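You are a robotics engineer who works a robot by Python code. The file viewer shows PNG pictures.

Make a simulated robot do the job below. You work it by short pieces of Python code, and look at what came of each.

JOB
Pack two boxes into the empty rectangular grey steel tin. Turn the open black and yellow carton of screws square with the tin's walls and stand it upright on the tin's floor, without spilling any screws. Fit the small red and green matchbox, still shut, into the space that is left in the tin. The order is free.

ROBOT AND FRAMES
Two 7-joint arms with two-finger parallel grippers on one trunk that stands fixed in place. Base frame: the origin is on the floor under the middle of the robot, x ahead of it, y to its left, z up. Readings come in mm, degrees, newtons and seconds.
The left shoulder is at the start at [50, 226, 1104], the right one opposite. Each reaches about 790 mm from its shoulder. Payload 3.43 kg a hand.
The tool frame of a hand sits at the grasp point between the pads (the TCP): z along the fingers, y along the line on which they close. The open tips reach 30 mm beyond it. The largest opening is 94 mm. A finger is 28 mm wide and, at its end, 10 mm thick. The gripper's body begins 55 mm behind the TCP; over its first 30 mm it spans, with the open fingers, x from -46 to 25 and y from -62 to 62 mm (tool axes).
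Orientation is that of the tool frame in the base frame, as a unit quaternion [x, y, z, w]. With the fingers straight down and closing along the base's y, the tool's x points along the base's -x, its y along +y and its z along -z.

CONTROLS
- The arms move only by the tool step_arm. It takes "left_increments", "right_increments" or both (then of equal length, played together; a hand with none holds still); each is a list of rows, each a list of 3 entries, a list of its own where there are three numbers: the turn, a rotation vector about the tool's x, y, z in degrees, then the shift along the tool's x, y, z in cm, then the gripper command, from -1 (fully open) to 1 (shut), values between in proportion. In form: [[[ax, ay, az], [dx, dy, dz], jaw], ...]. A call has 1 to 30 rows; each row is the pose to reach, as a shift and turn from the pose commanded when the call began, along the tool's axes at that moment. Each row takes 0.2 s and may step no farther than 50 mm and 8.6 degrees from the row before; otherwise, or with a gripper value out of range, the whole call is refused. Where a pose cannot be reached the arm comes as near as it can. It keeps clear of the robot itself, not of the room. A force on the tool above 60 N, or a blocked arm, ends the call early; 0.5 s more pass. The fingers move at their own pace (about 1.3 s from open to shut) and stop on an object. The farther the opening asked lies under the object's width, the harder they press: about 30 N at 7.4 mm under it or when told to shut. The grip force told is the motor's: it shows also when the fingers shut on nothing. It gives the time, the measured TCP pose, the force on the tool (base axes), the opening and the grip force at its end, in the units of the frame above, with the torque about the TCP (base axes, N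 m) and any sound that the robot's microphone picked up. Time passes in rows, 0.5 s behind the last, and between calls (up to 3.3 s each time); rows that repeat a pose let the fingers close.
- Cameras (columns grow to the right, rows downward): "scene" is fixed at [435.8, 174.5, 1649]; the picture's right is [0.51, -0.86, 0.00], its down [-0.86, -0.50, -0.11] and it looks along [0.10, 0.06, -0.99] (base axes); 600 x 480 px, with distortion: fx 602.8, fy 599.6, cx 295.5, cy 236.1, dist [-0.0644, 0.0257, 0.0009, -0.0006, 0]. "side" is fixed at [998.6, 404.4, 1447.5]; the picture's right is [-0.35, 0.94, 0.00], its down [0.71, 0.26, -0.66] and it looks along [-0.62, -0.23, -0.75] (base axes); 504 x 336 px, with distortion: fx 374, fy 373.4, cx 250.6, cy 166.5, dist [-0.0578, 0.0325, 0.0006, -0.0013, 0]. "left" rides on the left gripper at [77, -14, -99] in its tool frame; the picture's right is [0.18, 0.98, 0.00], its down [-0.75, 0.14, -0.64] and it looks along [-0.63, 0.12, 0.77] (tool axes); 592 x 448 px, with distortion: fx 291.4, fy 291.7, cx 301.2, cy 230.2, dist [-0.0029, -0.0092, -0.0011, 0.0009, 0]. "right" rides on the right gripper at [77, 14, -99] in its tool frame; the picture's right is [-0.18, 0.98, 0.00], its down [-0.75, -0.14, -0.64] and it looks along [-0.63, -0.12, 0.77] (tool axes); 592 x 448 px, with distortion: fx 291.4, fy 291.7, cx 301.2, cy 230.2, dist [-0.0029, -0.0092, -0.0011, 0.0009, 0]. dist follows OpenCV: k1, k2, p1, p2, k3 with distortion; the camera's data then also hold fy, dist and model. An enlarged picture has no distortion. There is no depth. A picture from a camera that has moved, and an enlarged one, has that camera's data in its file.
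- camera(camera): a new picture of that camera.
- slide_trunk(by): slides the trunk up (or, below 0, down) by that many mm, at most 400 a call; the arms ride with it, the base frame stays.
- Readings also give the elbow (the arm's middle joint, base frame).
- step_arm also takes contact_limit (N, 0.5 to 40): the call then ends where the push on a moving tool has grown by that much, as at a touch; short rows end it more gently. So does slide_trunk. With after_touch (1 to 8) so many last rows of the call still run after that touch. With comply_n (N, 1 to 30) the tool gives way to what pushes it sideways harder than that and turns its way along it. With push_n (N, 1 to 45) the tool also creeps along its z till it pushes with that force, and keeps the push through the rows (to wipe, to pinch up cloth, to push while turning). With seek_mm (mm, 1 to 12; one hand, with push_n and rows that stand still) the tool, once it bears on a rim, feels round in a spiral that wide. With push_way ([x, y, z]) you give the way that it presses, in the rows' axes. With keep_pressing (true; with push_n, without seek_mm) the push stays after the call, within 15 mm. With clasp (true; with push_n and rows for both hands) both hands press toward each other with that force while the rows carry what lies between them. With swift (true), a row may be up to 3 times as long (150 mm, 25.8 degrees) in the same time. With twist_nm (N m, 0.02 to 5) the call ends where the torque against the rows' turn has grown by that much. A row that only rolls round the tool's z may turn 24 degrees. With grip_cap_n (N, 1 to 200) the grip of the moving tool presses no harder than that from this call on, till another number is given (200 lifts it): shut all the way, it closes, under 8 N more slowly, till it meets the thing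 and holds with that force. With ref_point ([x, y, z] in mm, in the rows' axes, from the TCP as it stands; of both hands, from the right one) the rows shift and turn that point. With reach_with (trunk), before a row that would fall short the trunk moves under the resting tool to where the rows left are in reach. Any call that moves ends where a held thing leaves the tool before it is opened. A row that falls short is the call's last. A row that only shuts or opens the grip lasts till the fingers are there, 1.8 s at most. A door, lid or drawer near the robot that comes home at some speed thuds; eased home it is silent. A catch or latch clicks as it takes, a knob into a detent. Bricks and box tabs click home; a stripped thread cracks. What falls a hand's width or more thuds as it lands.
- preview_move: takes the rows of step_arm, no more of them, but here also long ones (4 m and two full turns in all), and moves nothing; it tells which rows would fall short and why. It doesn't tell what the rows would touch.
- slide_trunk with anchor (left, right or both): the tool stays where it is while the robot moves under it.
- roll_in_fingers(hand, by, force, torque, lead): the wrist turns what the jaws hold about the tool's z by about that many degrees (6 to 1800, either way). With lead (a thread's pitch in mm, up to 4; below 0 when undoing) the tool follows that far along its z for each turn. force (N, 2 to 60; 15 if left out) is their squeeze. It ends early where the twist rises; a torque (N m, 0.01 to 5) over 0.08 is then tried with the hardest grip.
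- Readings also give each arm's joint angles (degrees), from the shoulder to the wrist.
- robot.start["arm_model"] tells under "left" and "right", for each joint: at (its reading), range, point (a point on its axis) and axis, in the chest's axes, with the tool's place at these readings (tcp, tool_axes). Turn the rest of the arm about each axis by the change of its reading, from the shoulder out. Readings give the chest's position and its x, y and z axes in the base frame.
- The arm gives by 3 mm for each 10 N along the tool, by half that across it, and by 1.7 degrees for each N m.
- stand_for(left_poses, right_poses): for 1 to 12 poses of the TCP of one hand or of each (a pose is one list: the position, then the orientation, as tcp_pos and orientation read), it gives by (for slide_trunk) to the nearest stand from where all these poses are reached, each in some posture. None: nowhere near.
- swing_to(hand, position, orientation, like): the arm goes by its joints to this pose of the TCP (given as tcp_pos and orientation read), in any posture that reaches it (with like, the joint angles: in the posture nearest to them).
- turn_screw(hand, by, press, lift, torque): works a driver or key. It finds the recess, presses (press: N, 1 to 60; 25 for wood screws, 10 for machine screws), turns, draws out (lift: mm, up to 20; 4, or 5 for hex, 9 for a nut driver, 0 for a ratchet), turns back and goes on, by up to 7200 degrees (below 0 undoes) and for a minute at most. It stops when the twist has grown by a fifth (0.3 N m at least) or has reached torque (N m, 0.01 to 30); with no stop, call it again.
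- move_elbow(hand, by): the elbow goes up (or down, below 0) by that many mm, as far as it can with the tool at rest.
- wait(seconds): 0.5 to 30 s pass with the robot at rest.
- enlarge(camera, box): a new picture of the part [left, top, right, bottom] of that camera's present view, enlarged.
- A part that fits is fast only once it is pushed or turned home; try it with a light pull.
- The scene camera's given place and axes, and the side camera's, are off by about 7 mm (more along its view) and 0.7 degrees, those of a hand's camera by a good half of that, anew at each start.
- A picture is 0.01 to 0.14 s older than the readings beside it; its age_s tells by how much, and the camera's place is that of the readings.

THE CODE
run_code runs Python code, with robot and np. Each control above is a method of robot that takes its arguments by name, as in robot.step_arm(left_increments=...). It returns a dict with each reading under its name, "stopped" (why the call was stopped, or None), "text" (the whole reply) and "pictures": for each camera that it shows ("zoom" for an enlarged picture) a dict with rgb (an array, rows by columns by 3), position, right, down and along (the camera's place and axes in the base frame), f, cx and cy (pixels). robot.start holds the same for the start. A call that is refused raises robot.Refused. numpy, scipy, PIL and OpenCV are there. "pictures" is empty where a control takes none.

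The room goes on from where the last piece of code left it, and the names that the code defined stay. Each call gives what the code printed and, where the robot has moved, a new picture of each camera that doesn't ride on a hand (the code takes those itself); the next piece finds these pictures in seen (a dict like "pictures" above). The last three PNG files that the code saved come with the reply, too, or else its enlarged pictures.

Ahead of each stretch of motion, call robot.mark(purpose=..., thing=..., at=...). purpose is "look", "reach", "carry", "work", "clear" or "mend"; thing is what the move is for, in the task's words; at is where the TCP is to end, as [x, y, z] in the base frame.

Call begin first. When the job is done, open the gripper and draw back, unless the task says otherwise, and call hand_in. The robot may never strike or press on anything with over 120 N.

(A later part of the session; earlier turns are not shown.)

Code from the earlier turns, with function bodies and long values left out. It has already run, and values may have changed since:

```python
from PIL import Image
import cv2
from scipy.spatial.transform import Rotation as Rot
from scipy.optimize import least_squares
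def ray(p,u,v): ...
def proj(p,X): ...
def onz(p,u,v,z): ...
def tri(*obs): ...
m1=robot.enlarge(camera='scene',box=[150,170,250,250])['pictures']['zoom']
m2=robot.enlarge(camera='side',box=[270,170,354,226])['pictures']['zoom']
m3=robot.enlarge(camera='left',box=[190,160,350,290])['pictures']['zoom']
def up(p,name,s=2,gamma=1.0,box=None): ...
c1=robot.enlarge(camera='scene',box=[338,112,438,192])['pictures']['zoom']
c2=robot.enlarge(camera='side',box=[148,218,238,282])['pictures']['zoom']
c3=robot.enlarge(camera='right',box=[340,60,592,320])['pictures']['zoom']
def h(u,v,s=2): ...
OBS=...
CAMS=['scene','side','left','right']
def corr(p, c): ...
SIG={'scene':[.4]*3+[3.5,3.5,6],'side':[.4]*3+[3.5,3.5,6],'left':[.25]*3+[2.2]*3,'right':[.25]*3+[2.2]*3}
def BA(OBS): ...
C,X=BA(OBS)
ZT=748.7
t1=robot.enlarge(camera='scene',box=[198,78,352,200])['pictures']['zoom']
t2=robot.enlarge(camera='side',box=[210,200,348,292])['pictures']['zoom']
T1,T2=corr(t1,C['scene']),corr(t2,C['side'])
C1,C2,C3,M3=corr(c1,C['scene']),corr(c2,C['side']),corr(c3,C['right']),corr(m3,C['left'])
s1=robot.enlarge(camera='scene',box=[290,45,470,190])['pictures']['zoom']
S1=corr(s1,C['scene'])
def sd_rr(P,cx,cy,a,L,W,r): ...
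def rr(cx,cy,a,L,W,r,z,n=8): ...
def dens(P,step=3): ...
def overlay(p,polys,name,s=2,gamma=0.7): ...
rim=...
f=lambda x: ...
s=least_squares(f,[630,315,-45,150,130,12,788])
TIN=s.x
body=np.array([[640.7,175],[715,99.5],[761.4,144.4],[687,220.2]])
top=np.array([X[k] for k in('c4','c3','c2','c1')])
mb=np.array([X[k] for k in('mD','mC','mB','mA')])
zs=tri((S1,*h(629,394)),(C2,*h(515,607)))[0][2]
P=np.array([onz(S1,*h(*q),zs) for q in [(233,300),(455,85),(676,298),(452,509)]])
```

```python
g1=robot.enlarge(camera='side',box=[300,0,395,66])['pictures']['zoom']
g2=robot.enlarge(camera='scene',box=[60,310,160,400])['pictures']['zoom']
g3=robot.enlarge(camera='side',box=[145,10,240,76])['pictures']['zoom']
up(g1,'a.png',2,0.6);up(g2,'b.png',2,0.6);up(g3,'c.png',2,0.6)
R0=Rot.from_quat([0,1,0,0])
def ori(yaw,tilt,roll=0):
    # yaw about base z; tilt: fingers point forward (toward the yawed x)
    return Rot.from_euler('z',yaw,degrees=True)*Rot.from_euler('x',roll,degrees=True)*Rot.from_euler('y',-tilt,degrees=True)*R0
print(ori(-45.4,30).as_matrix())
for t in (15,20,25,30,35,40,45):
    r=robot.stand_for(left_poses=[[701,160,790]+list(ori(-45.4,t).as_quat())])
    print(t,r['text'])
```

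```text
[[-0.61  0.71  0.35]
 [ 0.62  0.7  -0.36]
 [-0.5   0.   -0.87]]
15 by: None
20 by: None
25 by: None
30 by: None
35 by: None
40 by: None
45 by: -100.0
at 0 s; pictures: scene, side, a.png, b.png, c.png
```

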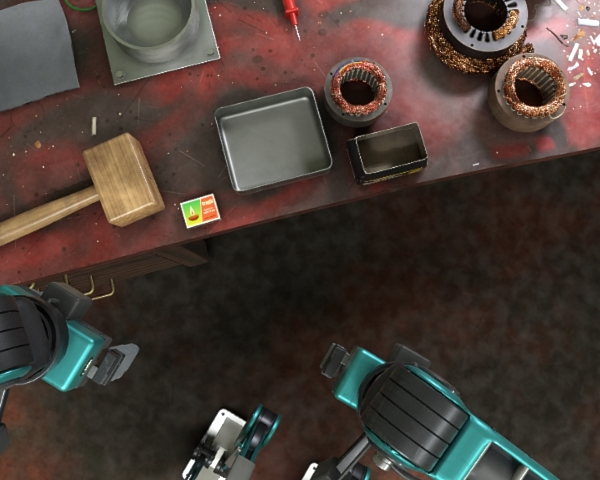

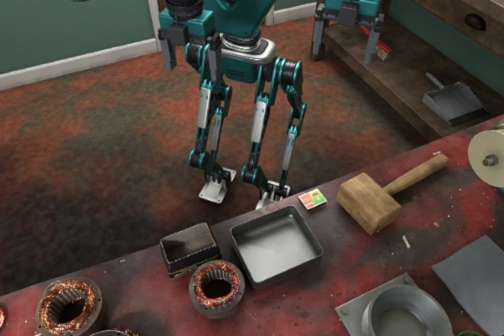

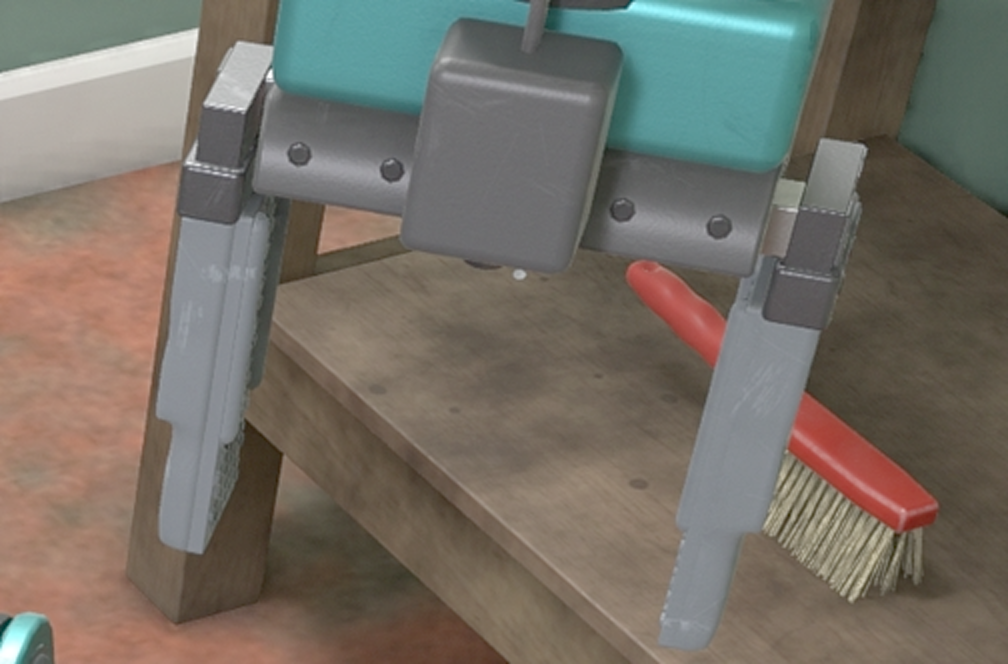

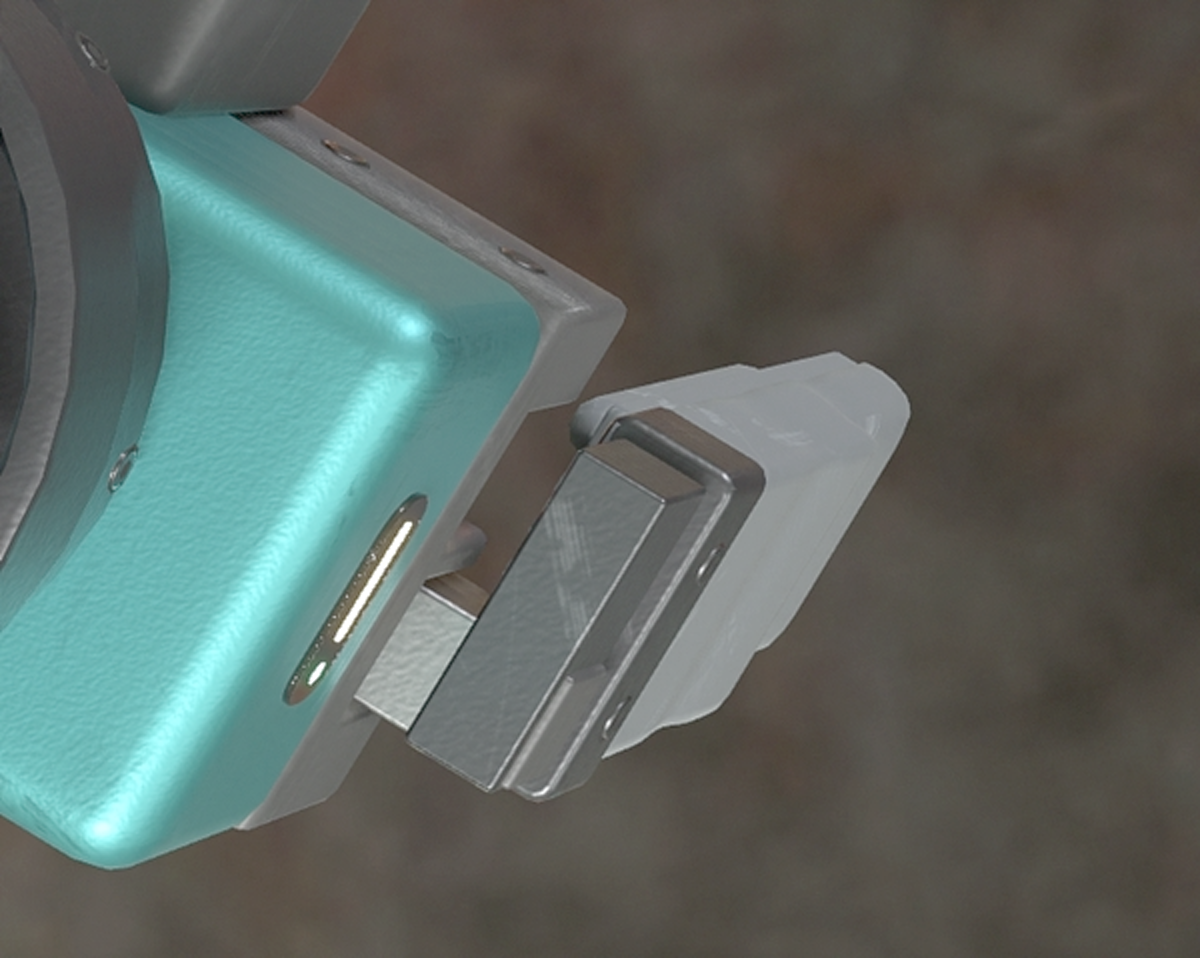

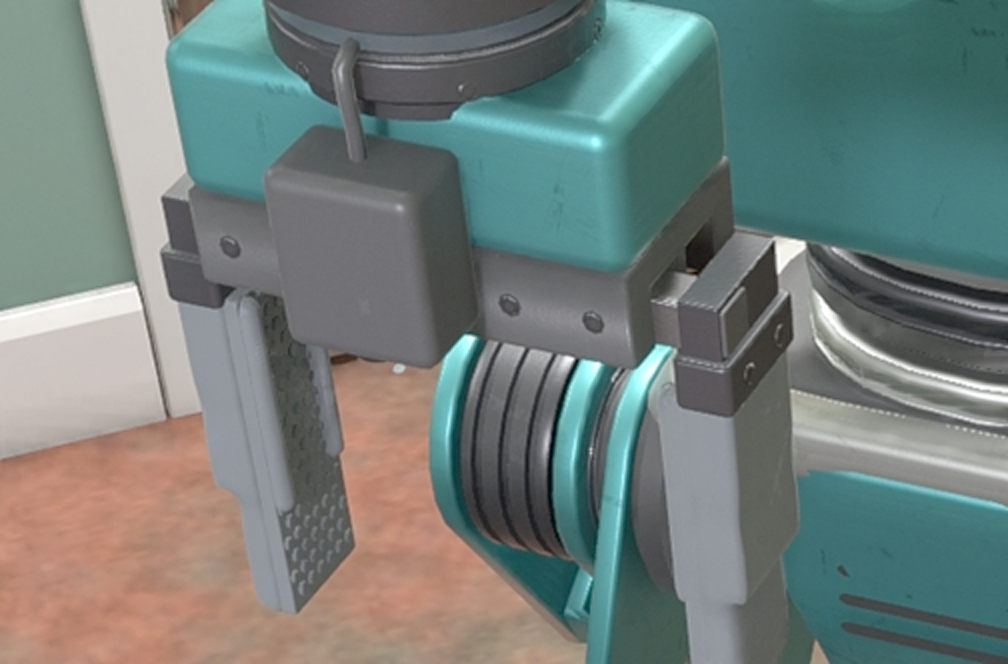

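```python
G1,G2,G3=corr(g1,C['side']),corr(g2,C['scene']),corr(g3,C['side'])
def onx(p,u,v,x):
    o,d=ray(p,u,v); return o+d*(x-o[0])/d[0]
L0=np.array(robot.start['left_tcp_pos'])
for n,q in dict(Ltipin=(203,553),Ltipout=(160,540),Lstepin=(172,420),Lstepout=(157,417),Lrib=(235,440),Lpad=(219,440),Ltop=(180,215),Rtipin=(660,643),Rtipout=(718,635),Rrib=(678,525),Rpad=(686,535),Rstep=(758,532),Rtop=(822,330)).items():
    print(n,R0.inv().apply(onx(G1,*h(*q),L0[0]+14)-L0))
AM=robot.start['arm_model']['left']
def fk(q,AM=AM):
    Rm=np.eye(3);t=np.zeros(3);pts=[]
    for i in range(7):
        a=np.array(AM['axis'][i]);a=a/np.linalg.norm(a);p=np.array(AM['point'][i])
        pts.append(Rm@p+t)
        Ri=Rot.from_rotvec(a*np.radians(q[i]-AM['at'][i])).as_matrix()
        t=t+Rm@(p-Ri@p);Rm=Rm@Ri
    return Rm@np.array(AM['tcp'])+t,Rm@np.array(AM['tool_axes']).T,np.array(pts)
for e in (2,10,20,30,40,50):
    q=list(AM['at']);q[3]=e;pts=fk(q)[2];print(e,np.linalg.norm(pts[5]-pts[1]))
def rows_from(p0,r0,poses):
    return [[list(map(float,np.degrees((r0.inv()*r).as_rotvec()))),list(map(float,r0.inv().apply(np.array(p)-p0)/10)),float(j)] for p,r,j in poses]
for t in (25,30,35,40,45):
    r=robot.preview_move(left_increments=rows_from(L0,R0,[([701,160,790],ori(-45.4,t),-1)]))
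    print(t,r['text'])
```

```text
Ltipin [-14.   -48.45  30.74]
Ltipout [-14.   -57.91  29.64]
Lstepin [-14.   -58.82   1.84]
Lstepout [-14.   -62.     1.79]
Lrib [-14.   -45.3    3.68]
Lpad [-14.   -48.58   4.34]
Ltop [-14.   -62.73 -41.9 ]
Rtipin [-14.    47.66  31.12]
Rtipout [-14.    58.44  26.8 ]
Rrib [-14.    45.24   4.3 ]
Rpad [-14.    47.24   6.13]
Rstep [-14.    60.63   2.62]
Rtop [-14.    62.04 -40.92]
2 598.3527397276266
10 598.9613752634205
20 595.6207375634762
30 587.7483215653359
40 575.404092495139
50 558.6820837755812
25 left hand would fall short: row 1 (row 1: joint 1, 2 at its end (1 is at the shoulder); short by 171.0 mm and 17.0 degrees; the last pose is in reach with the trunk moved by -100.0 mm; with reach_with the robot looks for a place from which the rows are in reach)
30 left hand would fall short: row 1 (row 1: joint 1, 2 at its end (1 is at the shoulder); short by 162.0 mm and 17.0 degrees; the last pose is in reach with the trunk moved by -50.0 mm; with reach_with the robot looks for a place from which the rows are in reach)
35 left hand would fall short: row 1 (row 1: joint 1, 2 at its end (1 is at the shoulder); short by 154.0 mm and 17.0 degrees; another posture of the arm reaches the last pose; with reach_with the robot looks for a place from which the rows are in reach)
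40 left hand would fall short: row 1 (row 1: joint 1, 2 at its end (1 is at the shoulder); short by 148.0 mm and 17.0 degrees; another posture of the arm reaches the last pose; with reach_with the robot looks for a place from which the rows are in reach)
45 left hand would fall short: row 1 (row 1: joint 1, 2 at its end (1 is at the shoulder); short by 143.0 mm and 17.0 degrees; another posture of the arm reaches the last pose; with reach_with the robot looks for a place from which the rows are in reach)
at 0 s; pictures: scene, side
```

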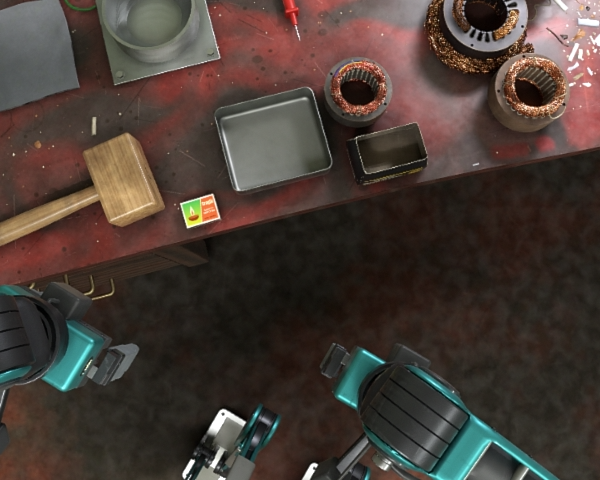

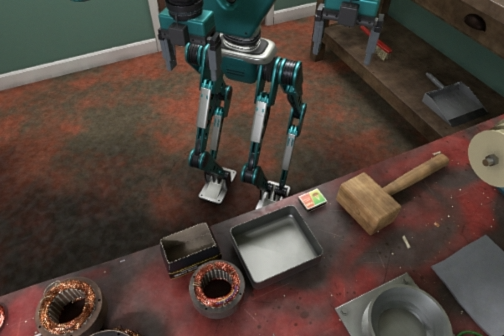

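```python
lo,hi=np.array(AM['range']).T
def ik(p,r,q0,cz,w=0.02,elbow_z=None):
    def f(q):
        t,M,pts=fk(q)
        e=np.r_[t+[0,-0.8,cz]-p,3*np.degrees((Rot.from_matrix(M)*r.inv()).as_rotvec()),w*(q-q0)]
        if elbow_z is not None:e=np.r_[e,0.1*(pts[3][2]-elbow_z)]
        return e
    s=least_squares(f,np.clip(q0,lo+1,hi-1),bounds=(lo,hi));return s.x,np.linalg.norm(s.fun[:6])
CA=-45.4;CC=np.array([701.1,159.6,0]);
def uv(a):a=np.radians(a);return np.array([np.cos(a),np.sin(a),0]),np.array([-np.sin(a),np.cos(a),0])
cu,cv=uv(CA);ez=np.array([0,0,1.])
tu,tv=uv(TIN[2]);TC=np.array([TIN[0],TIN[1],0])
TILT=32
Rg=ori(CA,TILT);Pg=CC+7*cu-3*cv+795*ez
Pp=Pg-25*cu-5*cv+85*ez
qs=np.array(AM['at']);cz=984
for ezz in (-80,-50,-20,0):
    q,e=ik(Pp,Rg,np.array([75,15,-45,40,90,-60,40.]),cz,elbow_z=ezz)
    print(ezz,q,round(e,2),fk(q)[2][3])
    print('  grasp',*ik(Pg,Rg,q,cz))
    print('  place',*ik(TC+22*tu+7*tv+796*ez,ori(TIN[2]+90,TILT),q,cz))
    print('  match',*ik(np.array([486.6,356.7,782]),ori(-43,0),q,cz))
    if ezz in(-50,-20):
        for t in np.linspace(0,1,9):
            a,M,pts=fk(qs+(q-qs)*t);print('    ',a+[0,0,cz],M[:,2],pts[3]+[0,0,cz])
```

```text
-80 [ 73.35   6.36 -11.59  46.65  35.11 -93.26 -35.05] 0.28 [345.32 255.25 -67.87]
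  grasp [ 71.16   3.6  -12.46  33.56  34.25 -79.51 -40.82] 0.008309546800346354
  place [ 56.81   7.65 -11.01  62.94  -9.58 -96.44  44.25] 0.015076507187965167
  match [  49.84   46.13  -29.6    88.47   59.62 -115.    -22.13] 0.012444479223795518
-50 [ 77.59  15.5  -36.42  46.47  58.93 -85.67 -28.05] 0.05 [342.49 295.32 -47.84]
  grasp [ 74.26  10.19 -37.63  33.57  57.75 -74.09 -35.45] 0.0084546370255064
  place [ 62.41  20.29 -35.62  62.94  14.92 -95.78  58.52] 0.017905778399479277
  match [  54.76   50.88  -39.4    88.47   66.65 -109.7   -19.23] 0.011263009639171193
     [301.1 342.1 925.2] [ 0.  0. -1.] [  60.   509.9 1092.5]
     [351.4  381.64 931.68] [ 0.19 -0.15 -0.97] [  58.36  526.1  1032.25]
     [398.85 415.69 923.1 ] [ 0.33 -0.27 -0.91] [ 76.16 528.77 973.73]
     [449.32 431.86 901.76] [ 0.41 -0.35 -0.84] [111.31 517.76 924.14]
     [504.91 422.   876.01] [ 0.45 -0.42 -0.79] [159.24 493.59 889.41]
     [562.52 384.21 855.8 ] [ 0.44 -0.46 -0.77] [213.53 457.37 873.37]
     [615.48 322.92 848.48] [ 0.41 -0.48 -0.77] [266.84 410.76 877.26]
     [656.91 247.13 856.86] [ 0.38 -0.46 -0.8 ] [311.89 355.91 899.55]
     [682.74 167.6  879.99] [ 0.37 -0.38 -0.85] [342.49 295.32 936.16]
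-20 [ 83.98  21.08 -58.13  46.44  78.07 -77.75 -24.91] 0.02 [339.1  319.03 -19.87]
  grasp [ 78.85  14.19 -59.01  33.57  77.29 -68.36 -32.95] 0.008757400570059784
  place [ 72.53  28.57 -60.68  62.94  36.15 -90.25  70.06] 0.021858691114680105
  match [ 72.    58.44 -66.8   88.47  80.42 -97.38 -15.49] 0.010433142421568554
     [301.1 342.1 925.2] [ 0.  0. -1.] [  60.   509.9 1092.5]
     [347.1  376.69 924.67] [ 0.15 -0.18 -0.97] [  57.08  525.68 1035.02]
     [393.36 402.86 909.79] [ 0.27 -0.33 -0.91] [ 74.08 529.08 979.44]
     [444.24 409.69 885.01] [ 0.34 -0.43 -0.84] [108.83 519.96 933.09]
     [500.02 391.65 859.3 ] [ 0.36 -0.51 -0.78] [156.59 498.74 901.95]
     [556.63 350.02 841.64] [ 0.36 -0.55 -0.76] [210.77 466.4  889.82]
     [608.28 291.98 837.87] [ 0.34 -0.54 -0.77] [263.89 424.38 897.75]
     [650.73 227.86 850.32] [ 0.34 -0.49 -0.81] [308.68 374.54 923.96]
     [682.76 167.6  880.  ] [ 0.37 -0.38 -0.85] [339.1  319.03 964.13]
0 [ 88.56  23.1  -71.06  46.44  89.06 -72.93 -24.35] 0.01 [336.95 327.39  -0.68]
  grasp [ 82.09  15.64 -71.52  33.58  88.74 -64.82 -32.47] 0.009009633328771954
  place [ 80.36  31.22 -76.8   62.94  48.   -85.21  75.64] 0.0246930003575578
  match [ 82.28  59.94 -81.42  88.47  86.09 -91.78 -14.83] 0.010506464502679886
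at 0 s; pictures: none, as the robot has not moved
```

```python
def show(r,hand='left'):
    print('stopped:',r['stopped'],'| t',r.get('time'))
    for k in ('tcp_pos','orientation','force','moment','opening','grasp_force','joint angles','elbow'):print(' ',k,r.get(hand+'_'+k))
    print('  chest',r.get('chest position'),r.get('trunk travel left (down, up)'))
    for l in r['text'].split('\n'):
        if 'sound' in l or 'heard' in l:print(l)
robot.mark(purpose='reach',thing='carton of screws',at=[round(float(x),1) for x in Pg])
r=robot.swing_to(hand='left',position=[float(x) for x in Pp+120*ez],orientation=[float(x) for x in Rg.as_quat()],like=[81,18,-48,46,69,-81,-26])
print(r['text'])
rA=r;hA=robot.camera(camera='left')['pictures']['left']
up(hA,'a.png',2,0.8)
```

```text
time: 3.6
left_tcp_pos: [683.2, 167.7, 1001.0]
left_orientation: [0.373, 0.886, -0.107, 0.253]
left_force: [0.9, -0.6, 0.6]
left_moment: [0.01, 0.01, -0.03]
left_opening: 93.8
left_grasp_force: 0.0
left_joint angles: [79.7, 17.8, -44.4, 46.5, 66.1, -83.0, -26.6]
left_elbow: [341.3, 305.7, 1067.3]
right_tcp_pos: [406.7, 51.1, 1003.9]
right_orientation: [0.0, 1.0, 0.0, 0.0]
right_force: [-0.2, 0.7, 0.1]
right_moment: [0.0, 0.02, -0.01]
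right_opening: 94.3
right_grasp_force: 0.0
right_joint angles: [91.3, 3.9, -74.9, 87.2, -89.5, 105.3, -96.5]
right_elbow: [354.9, -226.5, 1113.9]
trunk travel left (down, up): [-132.0, 135.0]
chest position: [0.0, -0.7, 1103.9]
chest axes: [[1.0, -0.0001, 0.0], [0.0001, 1.0, -0.0001], [0.0, 0.0001, 1.0]]
at 4 s; pictures: scene, side, a.png
```

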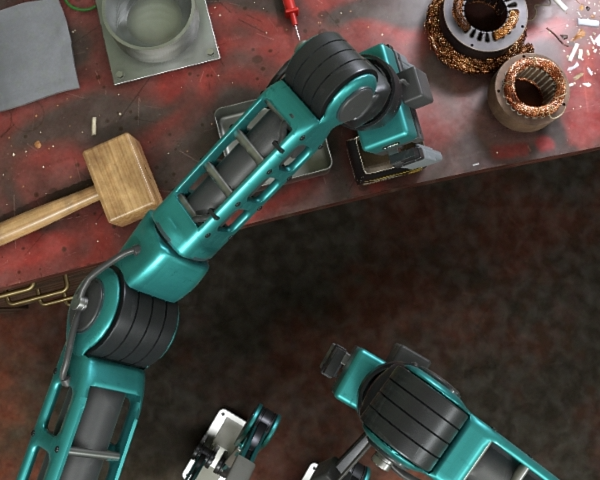

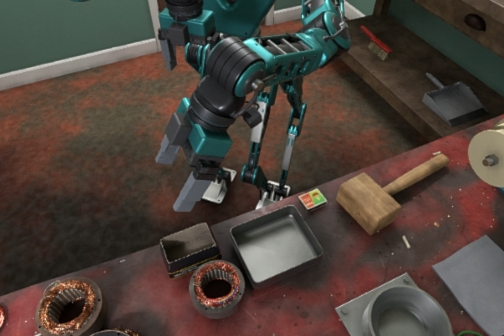

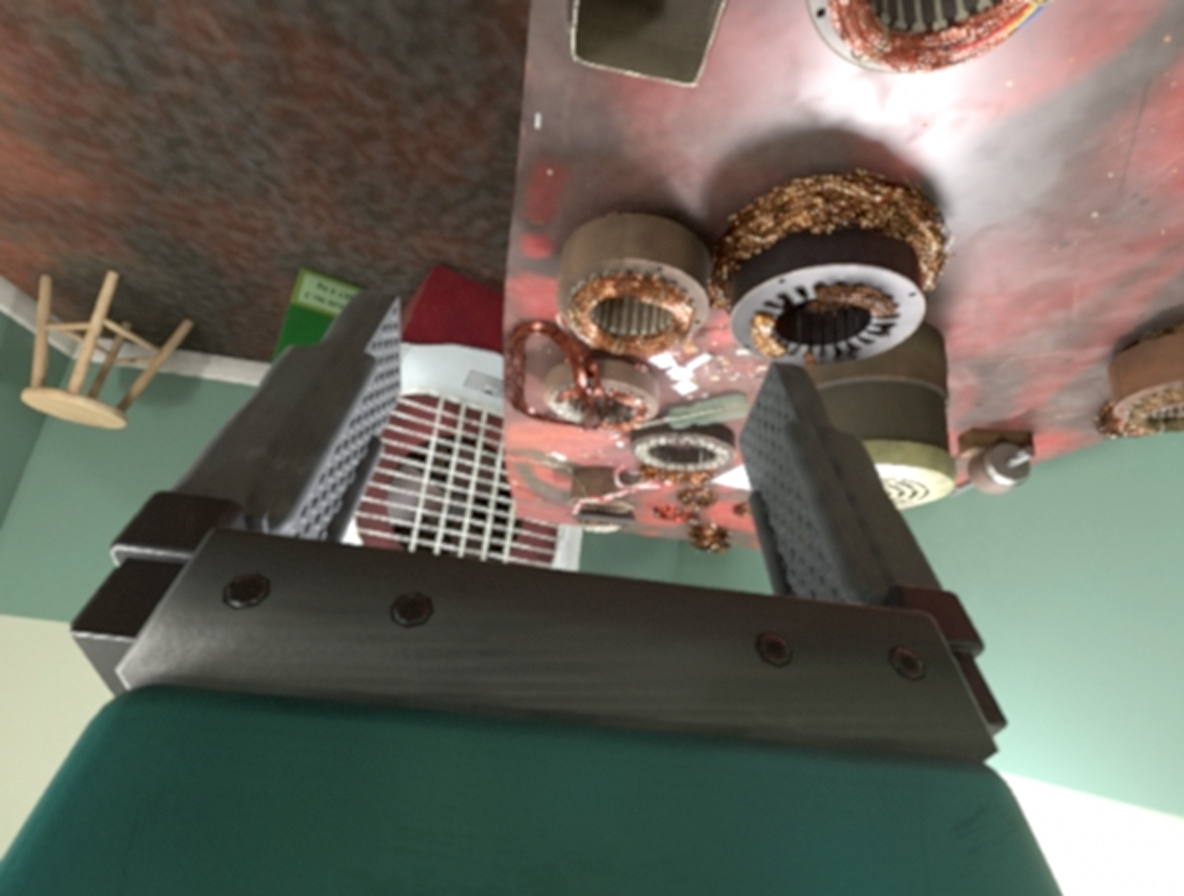

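```python
hAz=robot.enlarge(camera='left',box=[250,0,450,150])['pictures']['zoom']
sAz=robot.enlarge(camera='side',box=[130,95,290,225])['pictures']['zoom']
cAz=robot.enlarge(camera='scene',box=[370,110,490,200])['pictures']['zoom']
r=robot.slide_trunk(by=-120);show(r);rB=r
hB=robot.camera(camera='left')['pictures']['left']
hBz=robot.enlarge(camera='left',box=[170,0,470,228])['pictures']['zoom']
sBz=robot.enlarge(camera='side',box=[130,180,280,290])['pictures']['zoom']
up(hAz,'a.png',2,0.7);up(hBz,'b.png',2,0.7);up(sBz,'c.png',2,0.7)
```

```text
stopped: None | t 5.6
  tcp_pos [682.8, 167.2, 880.4]
  orientation [0.373, 0.886, -0.108, 0.254]
  force [-0.4, -0.6, -0.8]
  moment [0.02, 0.04, -0.01]
  opening 93.8
  grasp_force 0.0
  joint angles [80.4, 18.2, -46.0, 46.2, 67.7, -82.3, -26.5]
  elbow [342.3, 306.1, 952.3]
  chest [-0.6, -0.3, 983.2] [-12.0, 255.0]
at 6 s; pictures: scene, side, a.png, b.png, c.png
```

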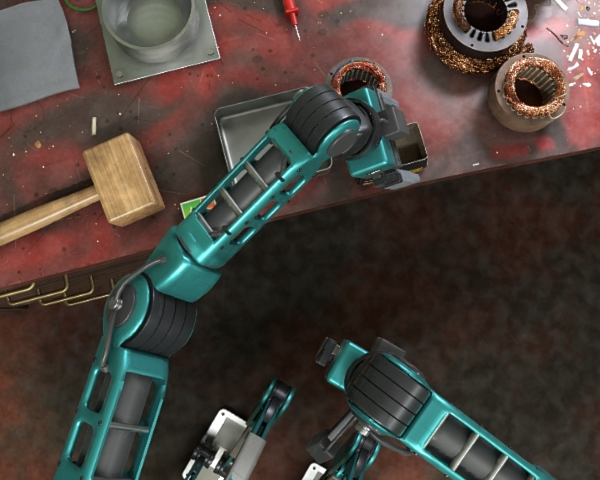

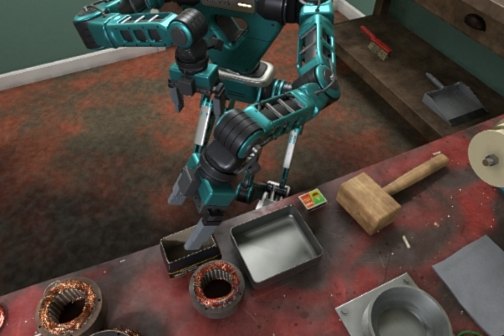

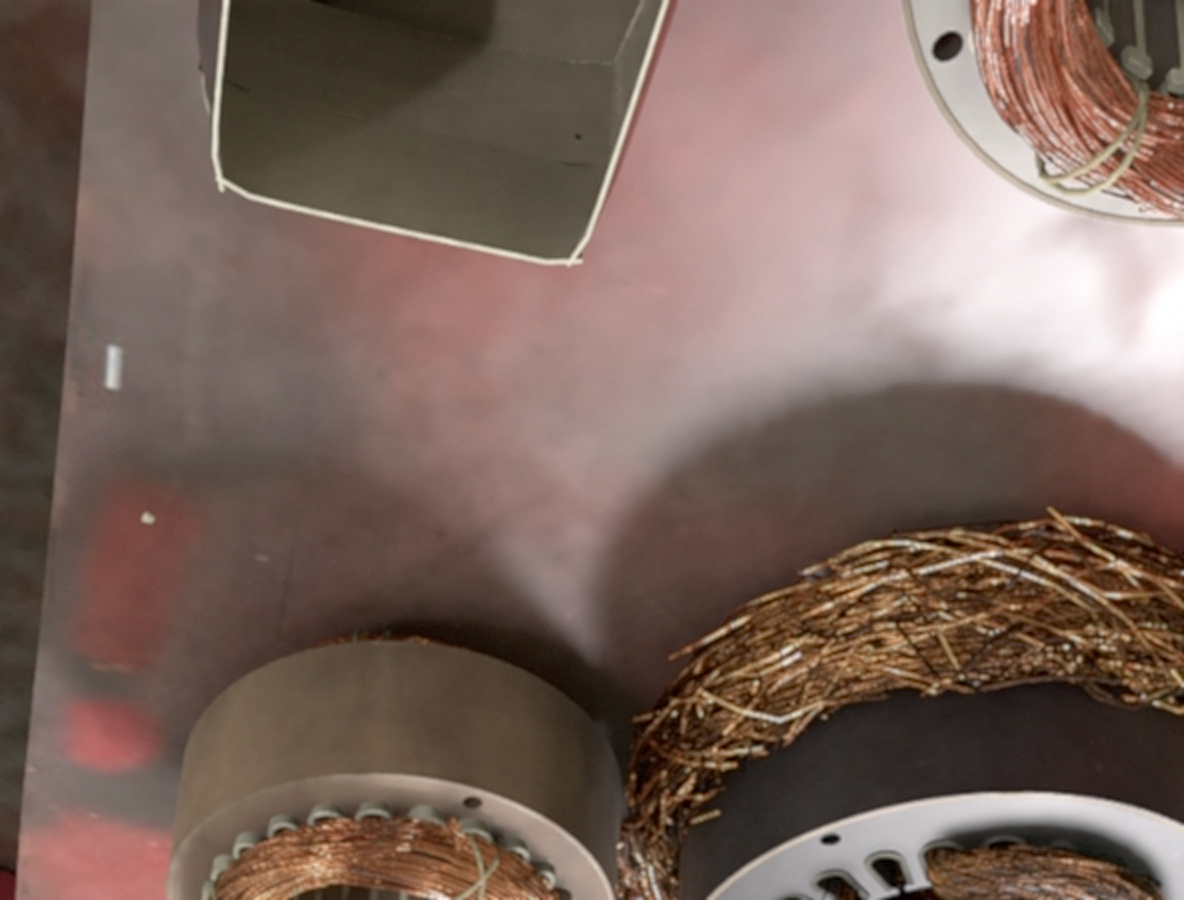

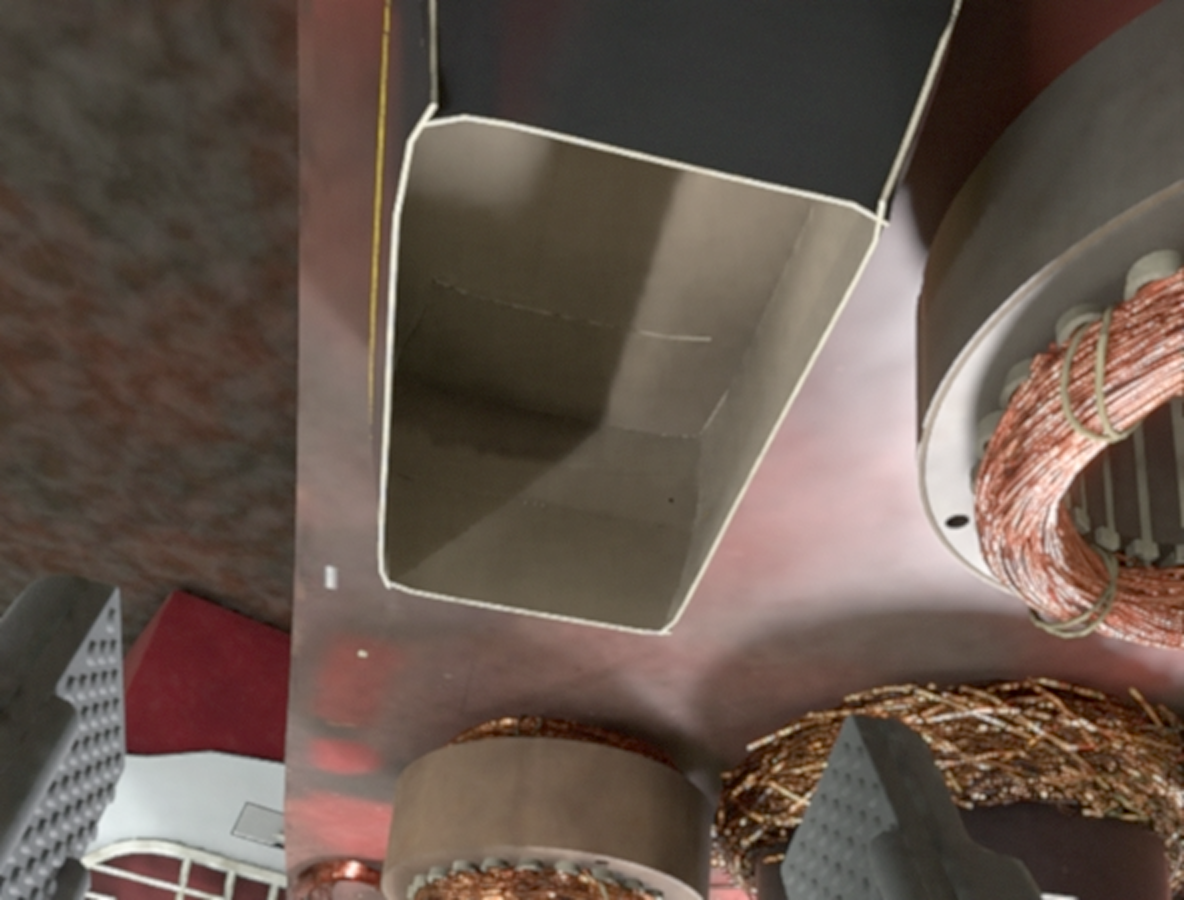

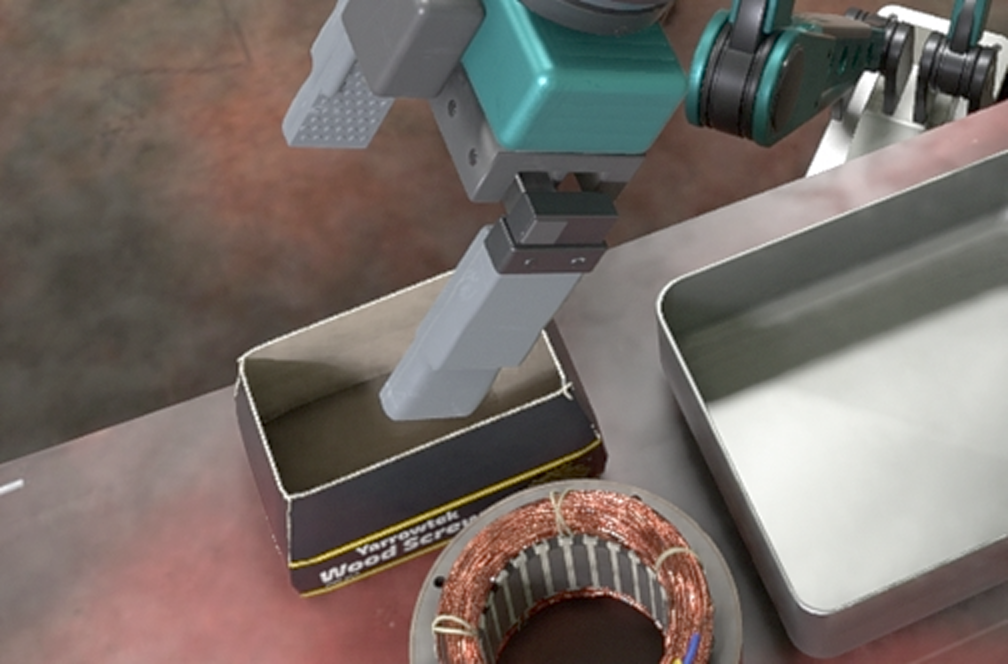

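```python
OBS['c1']+=[('left',hBz,*h(880,219))]
OBS['c2']+=[('left',hBz,*h(667,632)),('left',hAz,*h(573,262))]
OBS['c3']+=[('left',hBz,*h(388,583)),('left',hAz,*h(221,183))]
OBS['c4']+=[('left',hBz,*h(424,123))]
OBS['h1']=[('scene',s1,*h(629,394)),('side',c2,*h(515,607)),('left',hBz,*h(957,521)),('left',hAz,*h(947,46))]
OBS['h2']=[('scene',s1,*h(354,464)),('side',c2,*h(852,465))]
def pose(r):return np.array(r['left_tcp_pos']),Rot.from_quat(r['left_orientation'])
TOBS=[('left',hBz,*h(120,588),rB,(1,-1)),('left',hBz,*h(851,715),rB,(1,1)),('side',sBz,*h(289,147),rB,(-1,-1)),('side',sBz,*h(365,147),rB,(1,-1)),
      ('side',g1,*h(203,553),robot.start,(-1,-1)),('side',g1,*h(660,643),robot.start,(-1,1)),('scene',g2,*h(835,352),robot.start,(-1,-1))]
def BA2(OBS,TOBS):
    names=list(OBS)
    X0=np.array([tri(*[o[1:] for o in OBS[n]])[0] for n in names])
    def res(x):
        C=dict(zip(CAMS,x[:24].reshape(4,6)));ft=x[24:27];X=x[27:].reshape(-1,3);r=[]
        for c in CAMS:r+=list(C[c]/SIG[c])
        r+=list((ft-[13,47,30])/[2,1,.5])
        for n,P in zip(names,X):
            for c,p,u,v in OBS[n]:r+=list((proj(corr(p,C[c]),P)[0]-[u,v])/1.0)
        for c,p,u,v,rr_,(sx,sy) in TOBS:
            P,Rr=pose(rr_);r+=list((proj(corr(p,C[c]),P+Rr.apply(ft*[sx,sy,1]))[0]-[u,v])/1.5)
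        return np.array(r)
    s=least_squares(res,np.r_[np.zeros(24),13,47,30,X0.ravel()])
    C=dict(zip(CAMS,s.x[:24].reshape(4,6)));X=dict(zip(names,s.x[27:].reshape(-1,3)))
    cov=np.linalg.inv(s.jac.T@s.jac)
    print('rms',np.sqrt(np.mean(s.fun[27:]**2)),'max',abs(s.fun[27:]).max(),'sd',np.sqrt(np.diag(cov))[-6:-3],'ft',s.x[24:27],s.fun[-2*len(TOBS):])
    return C,X
Xold=X;Cold=C
C,X=BA2(OBS,TOBS)
for k in C:print(k,C[k])
for k in X:print(k,X[k],X[k]-Xold.get(k,X[k]))
```

```text
rms 0.5965829343847021 max 2.128176961459701 sd [0.62 0.49 0.83] ft [12.7  48.22 30.26] [ 0.49 -0.5  -0.11  0.39  2.13 -0.6   0.52  0.01 -0.32 -0.31 -0.19 -0.04
  0.22 -0.36]
scene [-0.34  0.43 -0.04  1.2  -0.16 -1.47]
side [-0.35 -0.39 -0.12  1.44 -0.79  3.05]
left [ 0.13  0.36 -0.28  5.14  1.52 -5.98]
right [ 0.15 -0.05 -0.34 -1.73 -2.48  0.28]
mA [478.22 390.39 760.79] [-3.07  2.14 -2.37]
mB [515.87 355.68 760.06] [-2.63  2.07 -2.41]
mC [489.48 326.8  760.51] [-2.64  1.76 -2.47]
mD [451.25 361.89 759.67] [-3.09  1.84 -2.48]
mDb [451.38 361.38 747.57] [-3.11  1.85 -2.67]
mCb [489.15 327.2  746.87] [-2.67  1.75 -2.63]
cr1 [473.28 399.85 746.59] [-3.2   2.2  -2.51]
cr2 [471.13 391.94 746.44] [-3.16  2.13 -2.56]
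c1 [687.65 212.75 801.79] [-0.66  2.15 -1.72]
c2 [752.58 147.45 802.38] [ 0.14  2.19 -1.75]
c3 [714.74 109.48 802.34] [-0.02  1.53 -1.78]
c4 [649.6  174.15 802.3 ] [-0.73  1.59 -1.87]
h1 [757.61 201.34 792.96] [0. 0. 0.]
h2 [711.16 247.17 793.36] [0. 0. 0.]
at 6 s; pictures: none, as the robot has not moved
```

```python
ZT=746.4
T1,T2=corr(t1,C['scene']),corr(t2,C['side'])
C1,C2,C3,M3,S1=corr(c1,C['scene']),corr(c2,C['side']),corr(c3,C['right']),corr(m3,C['left']),corr(s1,C['scene'])
rim=[(T1,q) for p,q in rim[:16]]+[(T2,q) for p,q in rim[16:]]
s=least_squares(f,TIN);TIN=s.x;print('tin',TIN)
zsh=tri((C1,*h(118,347)),(C2,*h(790,357)))[0][2];print('shoulder z',zsh)
sh=np.array([onz(C1,*h(250,835),zsh),onz(C1,*h(1064,633),zsh),onz(C2,*h(258,572),zsh),onz(C1,*h(118,347),zsh)])
bt=np.array([onz(C1,*h(238,882),ZT+1),onz(C1,*h(1030,675),ZT+1),onz(C2,*h(277,633),ZT+1),onz(C2,*h(798,428),ZT+1)])
top=np.array([X[k] for k in('c4','c3','c2','c1')])
CC=top.mean(0)*[1,1,0];CA=np.degrees(np.arctan2(*(top[1]+top[2]-top[0]-top[3])[1::-1]));cu,cv=uv(CA);print(CC,CA)
loc=lambda P:(np.atleast_2d(P)-CC)@np.stack([cu,cv,ez],1)
print('top',loc(top),'\nshoulder',loc(sh),'\nbottom',loc(bt))
HB=corr(hBz,C['left'])
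print('near yellow line',loc(onz(HB,*h(379,200),zsh-2)),loc(onz(C1,*h(680,751),zsh-2)),'far',loc(onz(C2,*h(540,478),zsh-2)),'far low',loc(onz(C2,*h(480,562),ZT+2)))
print('top mid',loc(onz(HB,*h(388,400),802.3)),loc(onz(HB,*h(772,430),802.3)))
P=np.array([onz(S1,*h(*q),793.1) for q in [(233,300),(455,85),(676,298),(452,509)]]+[onz(HB,*h(*q),793.1) for q in [(921,450),(1000,305),(1180,182),(965,560)]])
s=least_squares(lambda x:np.linalg.norm(P[:,:2]-x[:2],axis=1)-x[2],[757,246,50]);ST=s.x;print('stator',ST,s.fun,loc([ST[0],ST[1],793]))
circ=lambda c,r,z:np.array([[c[0]+r*np.cos(t),c[1]+r*np.sin(t),z] for t in np.linspace(0,2*np.pi,90)])
cl_=lambda P:np.vstack([P,P[:1]])
overlay(HB,[cl_(top),cl_(sh),circ(ST,ST[2],793.1)],'a.png')
overlay(corr(sBz,C['side']),[cl_(top),cl_(sh),cl_(bt),circ(ST,ST[2],793.1),rr(*TIN)],'b.png')
```

```text
tin [629.22 317.78 -44.85 149.33 129.33  11.03 787.32]
shoulder z 773.5087041404596
[701.14 160.96   0.  ] -44.97549745694236
top [[-45.79 -27.1  802.3 ]
 [ 46.01 -26.8  802.34]
 [ 45.93  26.8  802.38]
 [-46.15  27.1  801.79]] 
shoulder [[-54.69 -31.99 773.51]
 [ 51.59 -32.58 773.51]
 [ 52.37  32.56 773.51]
 [-54.48  32.74 773.51]] 
bottom [[-53.6  -33.21 747.4 ]
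 [ 53.16 -32.49 747.4 ]
 [ 53.18  32.54 747.4 ]
 [-53.3   34.19 747.4 ]]
near yellow line [[ -8.11 -35.32 771.51]] [[  1.02 -34.78 771.51]] far [[ -1.77  35.42 771.51]] far low [[ 13.23  35.41 748.4 ]]
top mid [[ -1.65 -29.35 802.3 ]] [[-10.81  27.16 802.3 ]]
stator [757.11 247.61  49.99] [ 0.32 -0.27  0.73  0.16 -0.08  0.32 -0.56 -0.63] [[-21.66 100.86 793.  ]]
at 6 s; pictures: a.png, b.png
```

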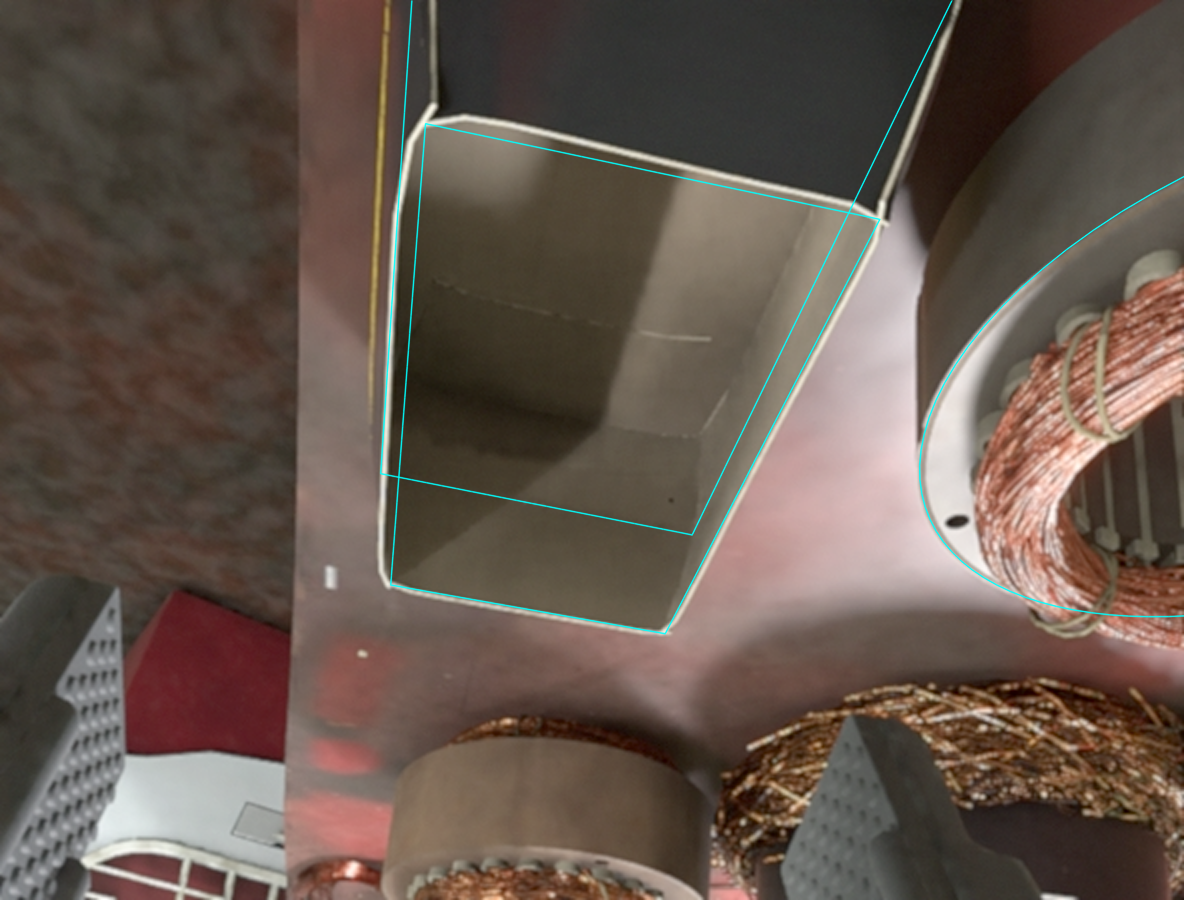

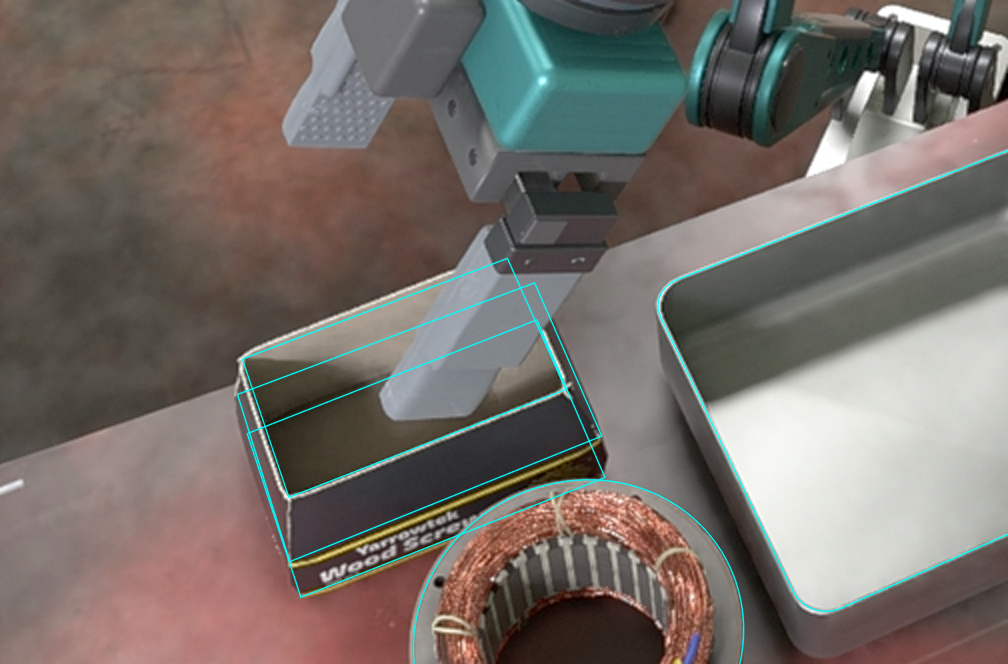

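```python
from scipy.spatial.transform import Slerp
from scipy.special import comb
jaw=lambda w:1-2*w/94.
def ease(t):return t*t*(3-2*t)
def bez(P,n=400):
    P=np.array(P,float);k=len(P)-1;t=np.linspace(0,1,n)[:,None]
    return sum(comb(k,i)*t**i*(1-t)**(k-i)*P[i] for i in range(k+1))
def plan(curve,r0,r1,n,j0,j1=None,rspan=(0,1),jspan=(0,1)):
    j1=j0 if j1 is None else j1
    d=np.r_[0,np.cumsum(np.linalg.norm(np.diff(curve,axis=0),axis=1))];out=[]
    sl=Slerp([0,1],Rot.concatenate([r0,r1]));fr=lambda t,sp:float(np.clip((t-sp[0])/(sp[1]-sp[0]),0,1))
    for t in np.arange(1,n+1)/n:
        s=ease(t)*d[-1]
        out.append((np.array([np.interp(s,d,curve[:,i]) for i in range(3)]),sl(ease(fr(t,rspan))),j0+(j1-j0)*fr(t,jspan)))
    return out
def go(poses,check=True,**kw):
    global r
    p0,r0=pose(r);rows=rows_from(p0,r0,poses)
    if check:
        t=robot.preview_move(left_increments=rows)['text'];print('preview:',t)
        if 'would fall short' in t:raise RuntimeError('short')
    r=robot.step_arm(left_increments=rows,**kw);show(r)
    p,q=pose(r);print('  err',p-poses[-1][0],np.degrees((q*poses[-1][1].inv()).as_rotvec()));return r
fl=lambda p:[round(float(x),1) for x in p]
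Rg=ori(CA,TILT);Pg=CC+12*cu-1.2*cv+794*ez
p0,r0=pose(r)
print(robot.preview_move(left_increments=rows_from(p0,r0,[(Pg+20*ez,Rg,0),(Pg,Rg,0),(Pg+65*ez,Rg,0)]))['text'])
robot.mark(purpose='reach',thing='carton of screws',at=fl(Pg))
go(plan(bez([p0,Pg+55*ez-4*cu,Pg+20*ez]),r0,Rg,7,jaw(75)))
rC=r
hCz=robot.enlarge(camera='left',box=[130,40,530,340])['pictures']['zoom']
sCz=robot.enlarge(camera='side',box=[140,205,260,285])['pictures']['zoom']
print(loc(r['left_tcp_pos']))
overlay(corr(hCz,C['left']),[cl_(top),circ(ST,ST[2],793.1)],'a.png');up(sCz,'b.png',2,.7)
```

```text
every row is in reach
preview: every row is in reach
stopped: None | t 7.4
  tcp_pos [707.2, 151.6, 812.5]
  orientation [0.367, 0.888, -0.102, 0.257]
  force [-0.2, -0.8, -0.9]
  moment [0.01, 0.0, 0.02]
  opening 74.9
  grasp_force 0.0
  joint angles [78.2, 11.4, -46.5, 32.5, 65.5, -72.8, -33.2]
  elbow [346.6, 271.6, 936.0]
  chest [-0.6, -0.2, 983.2] [-12.0, 255.0]
  err [-1.58 -0.03 -1.5 ] [ 0.23 -0.38  0.19]
[[ 10.9   -2.34 812.5 ]]
at 7 s; pictures: scene, side, a.png, b.png
```

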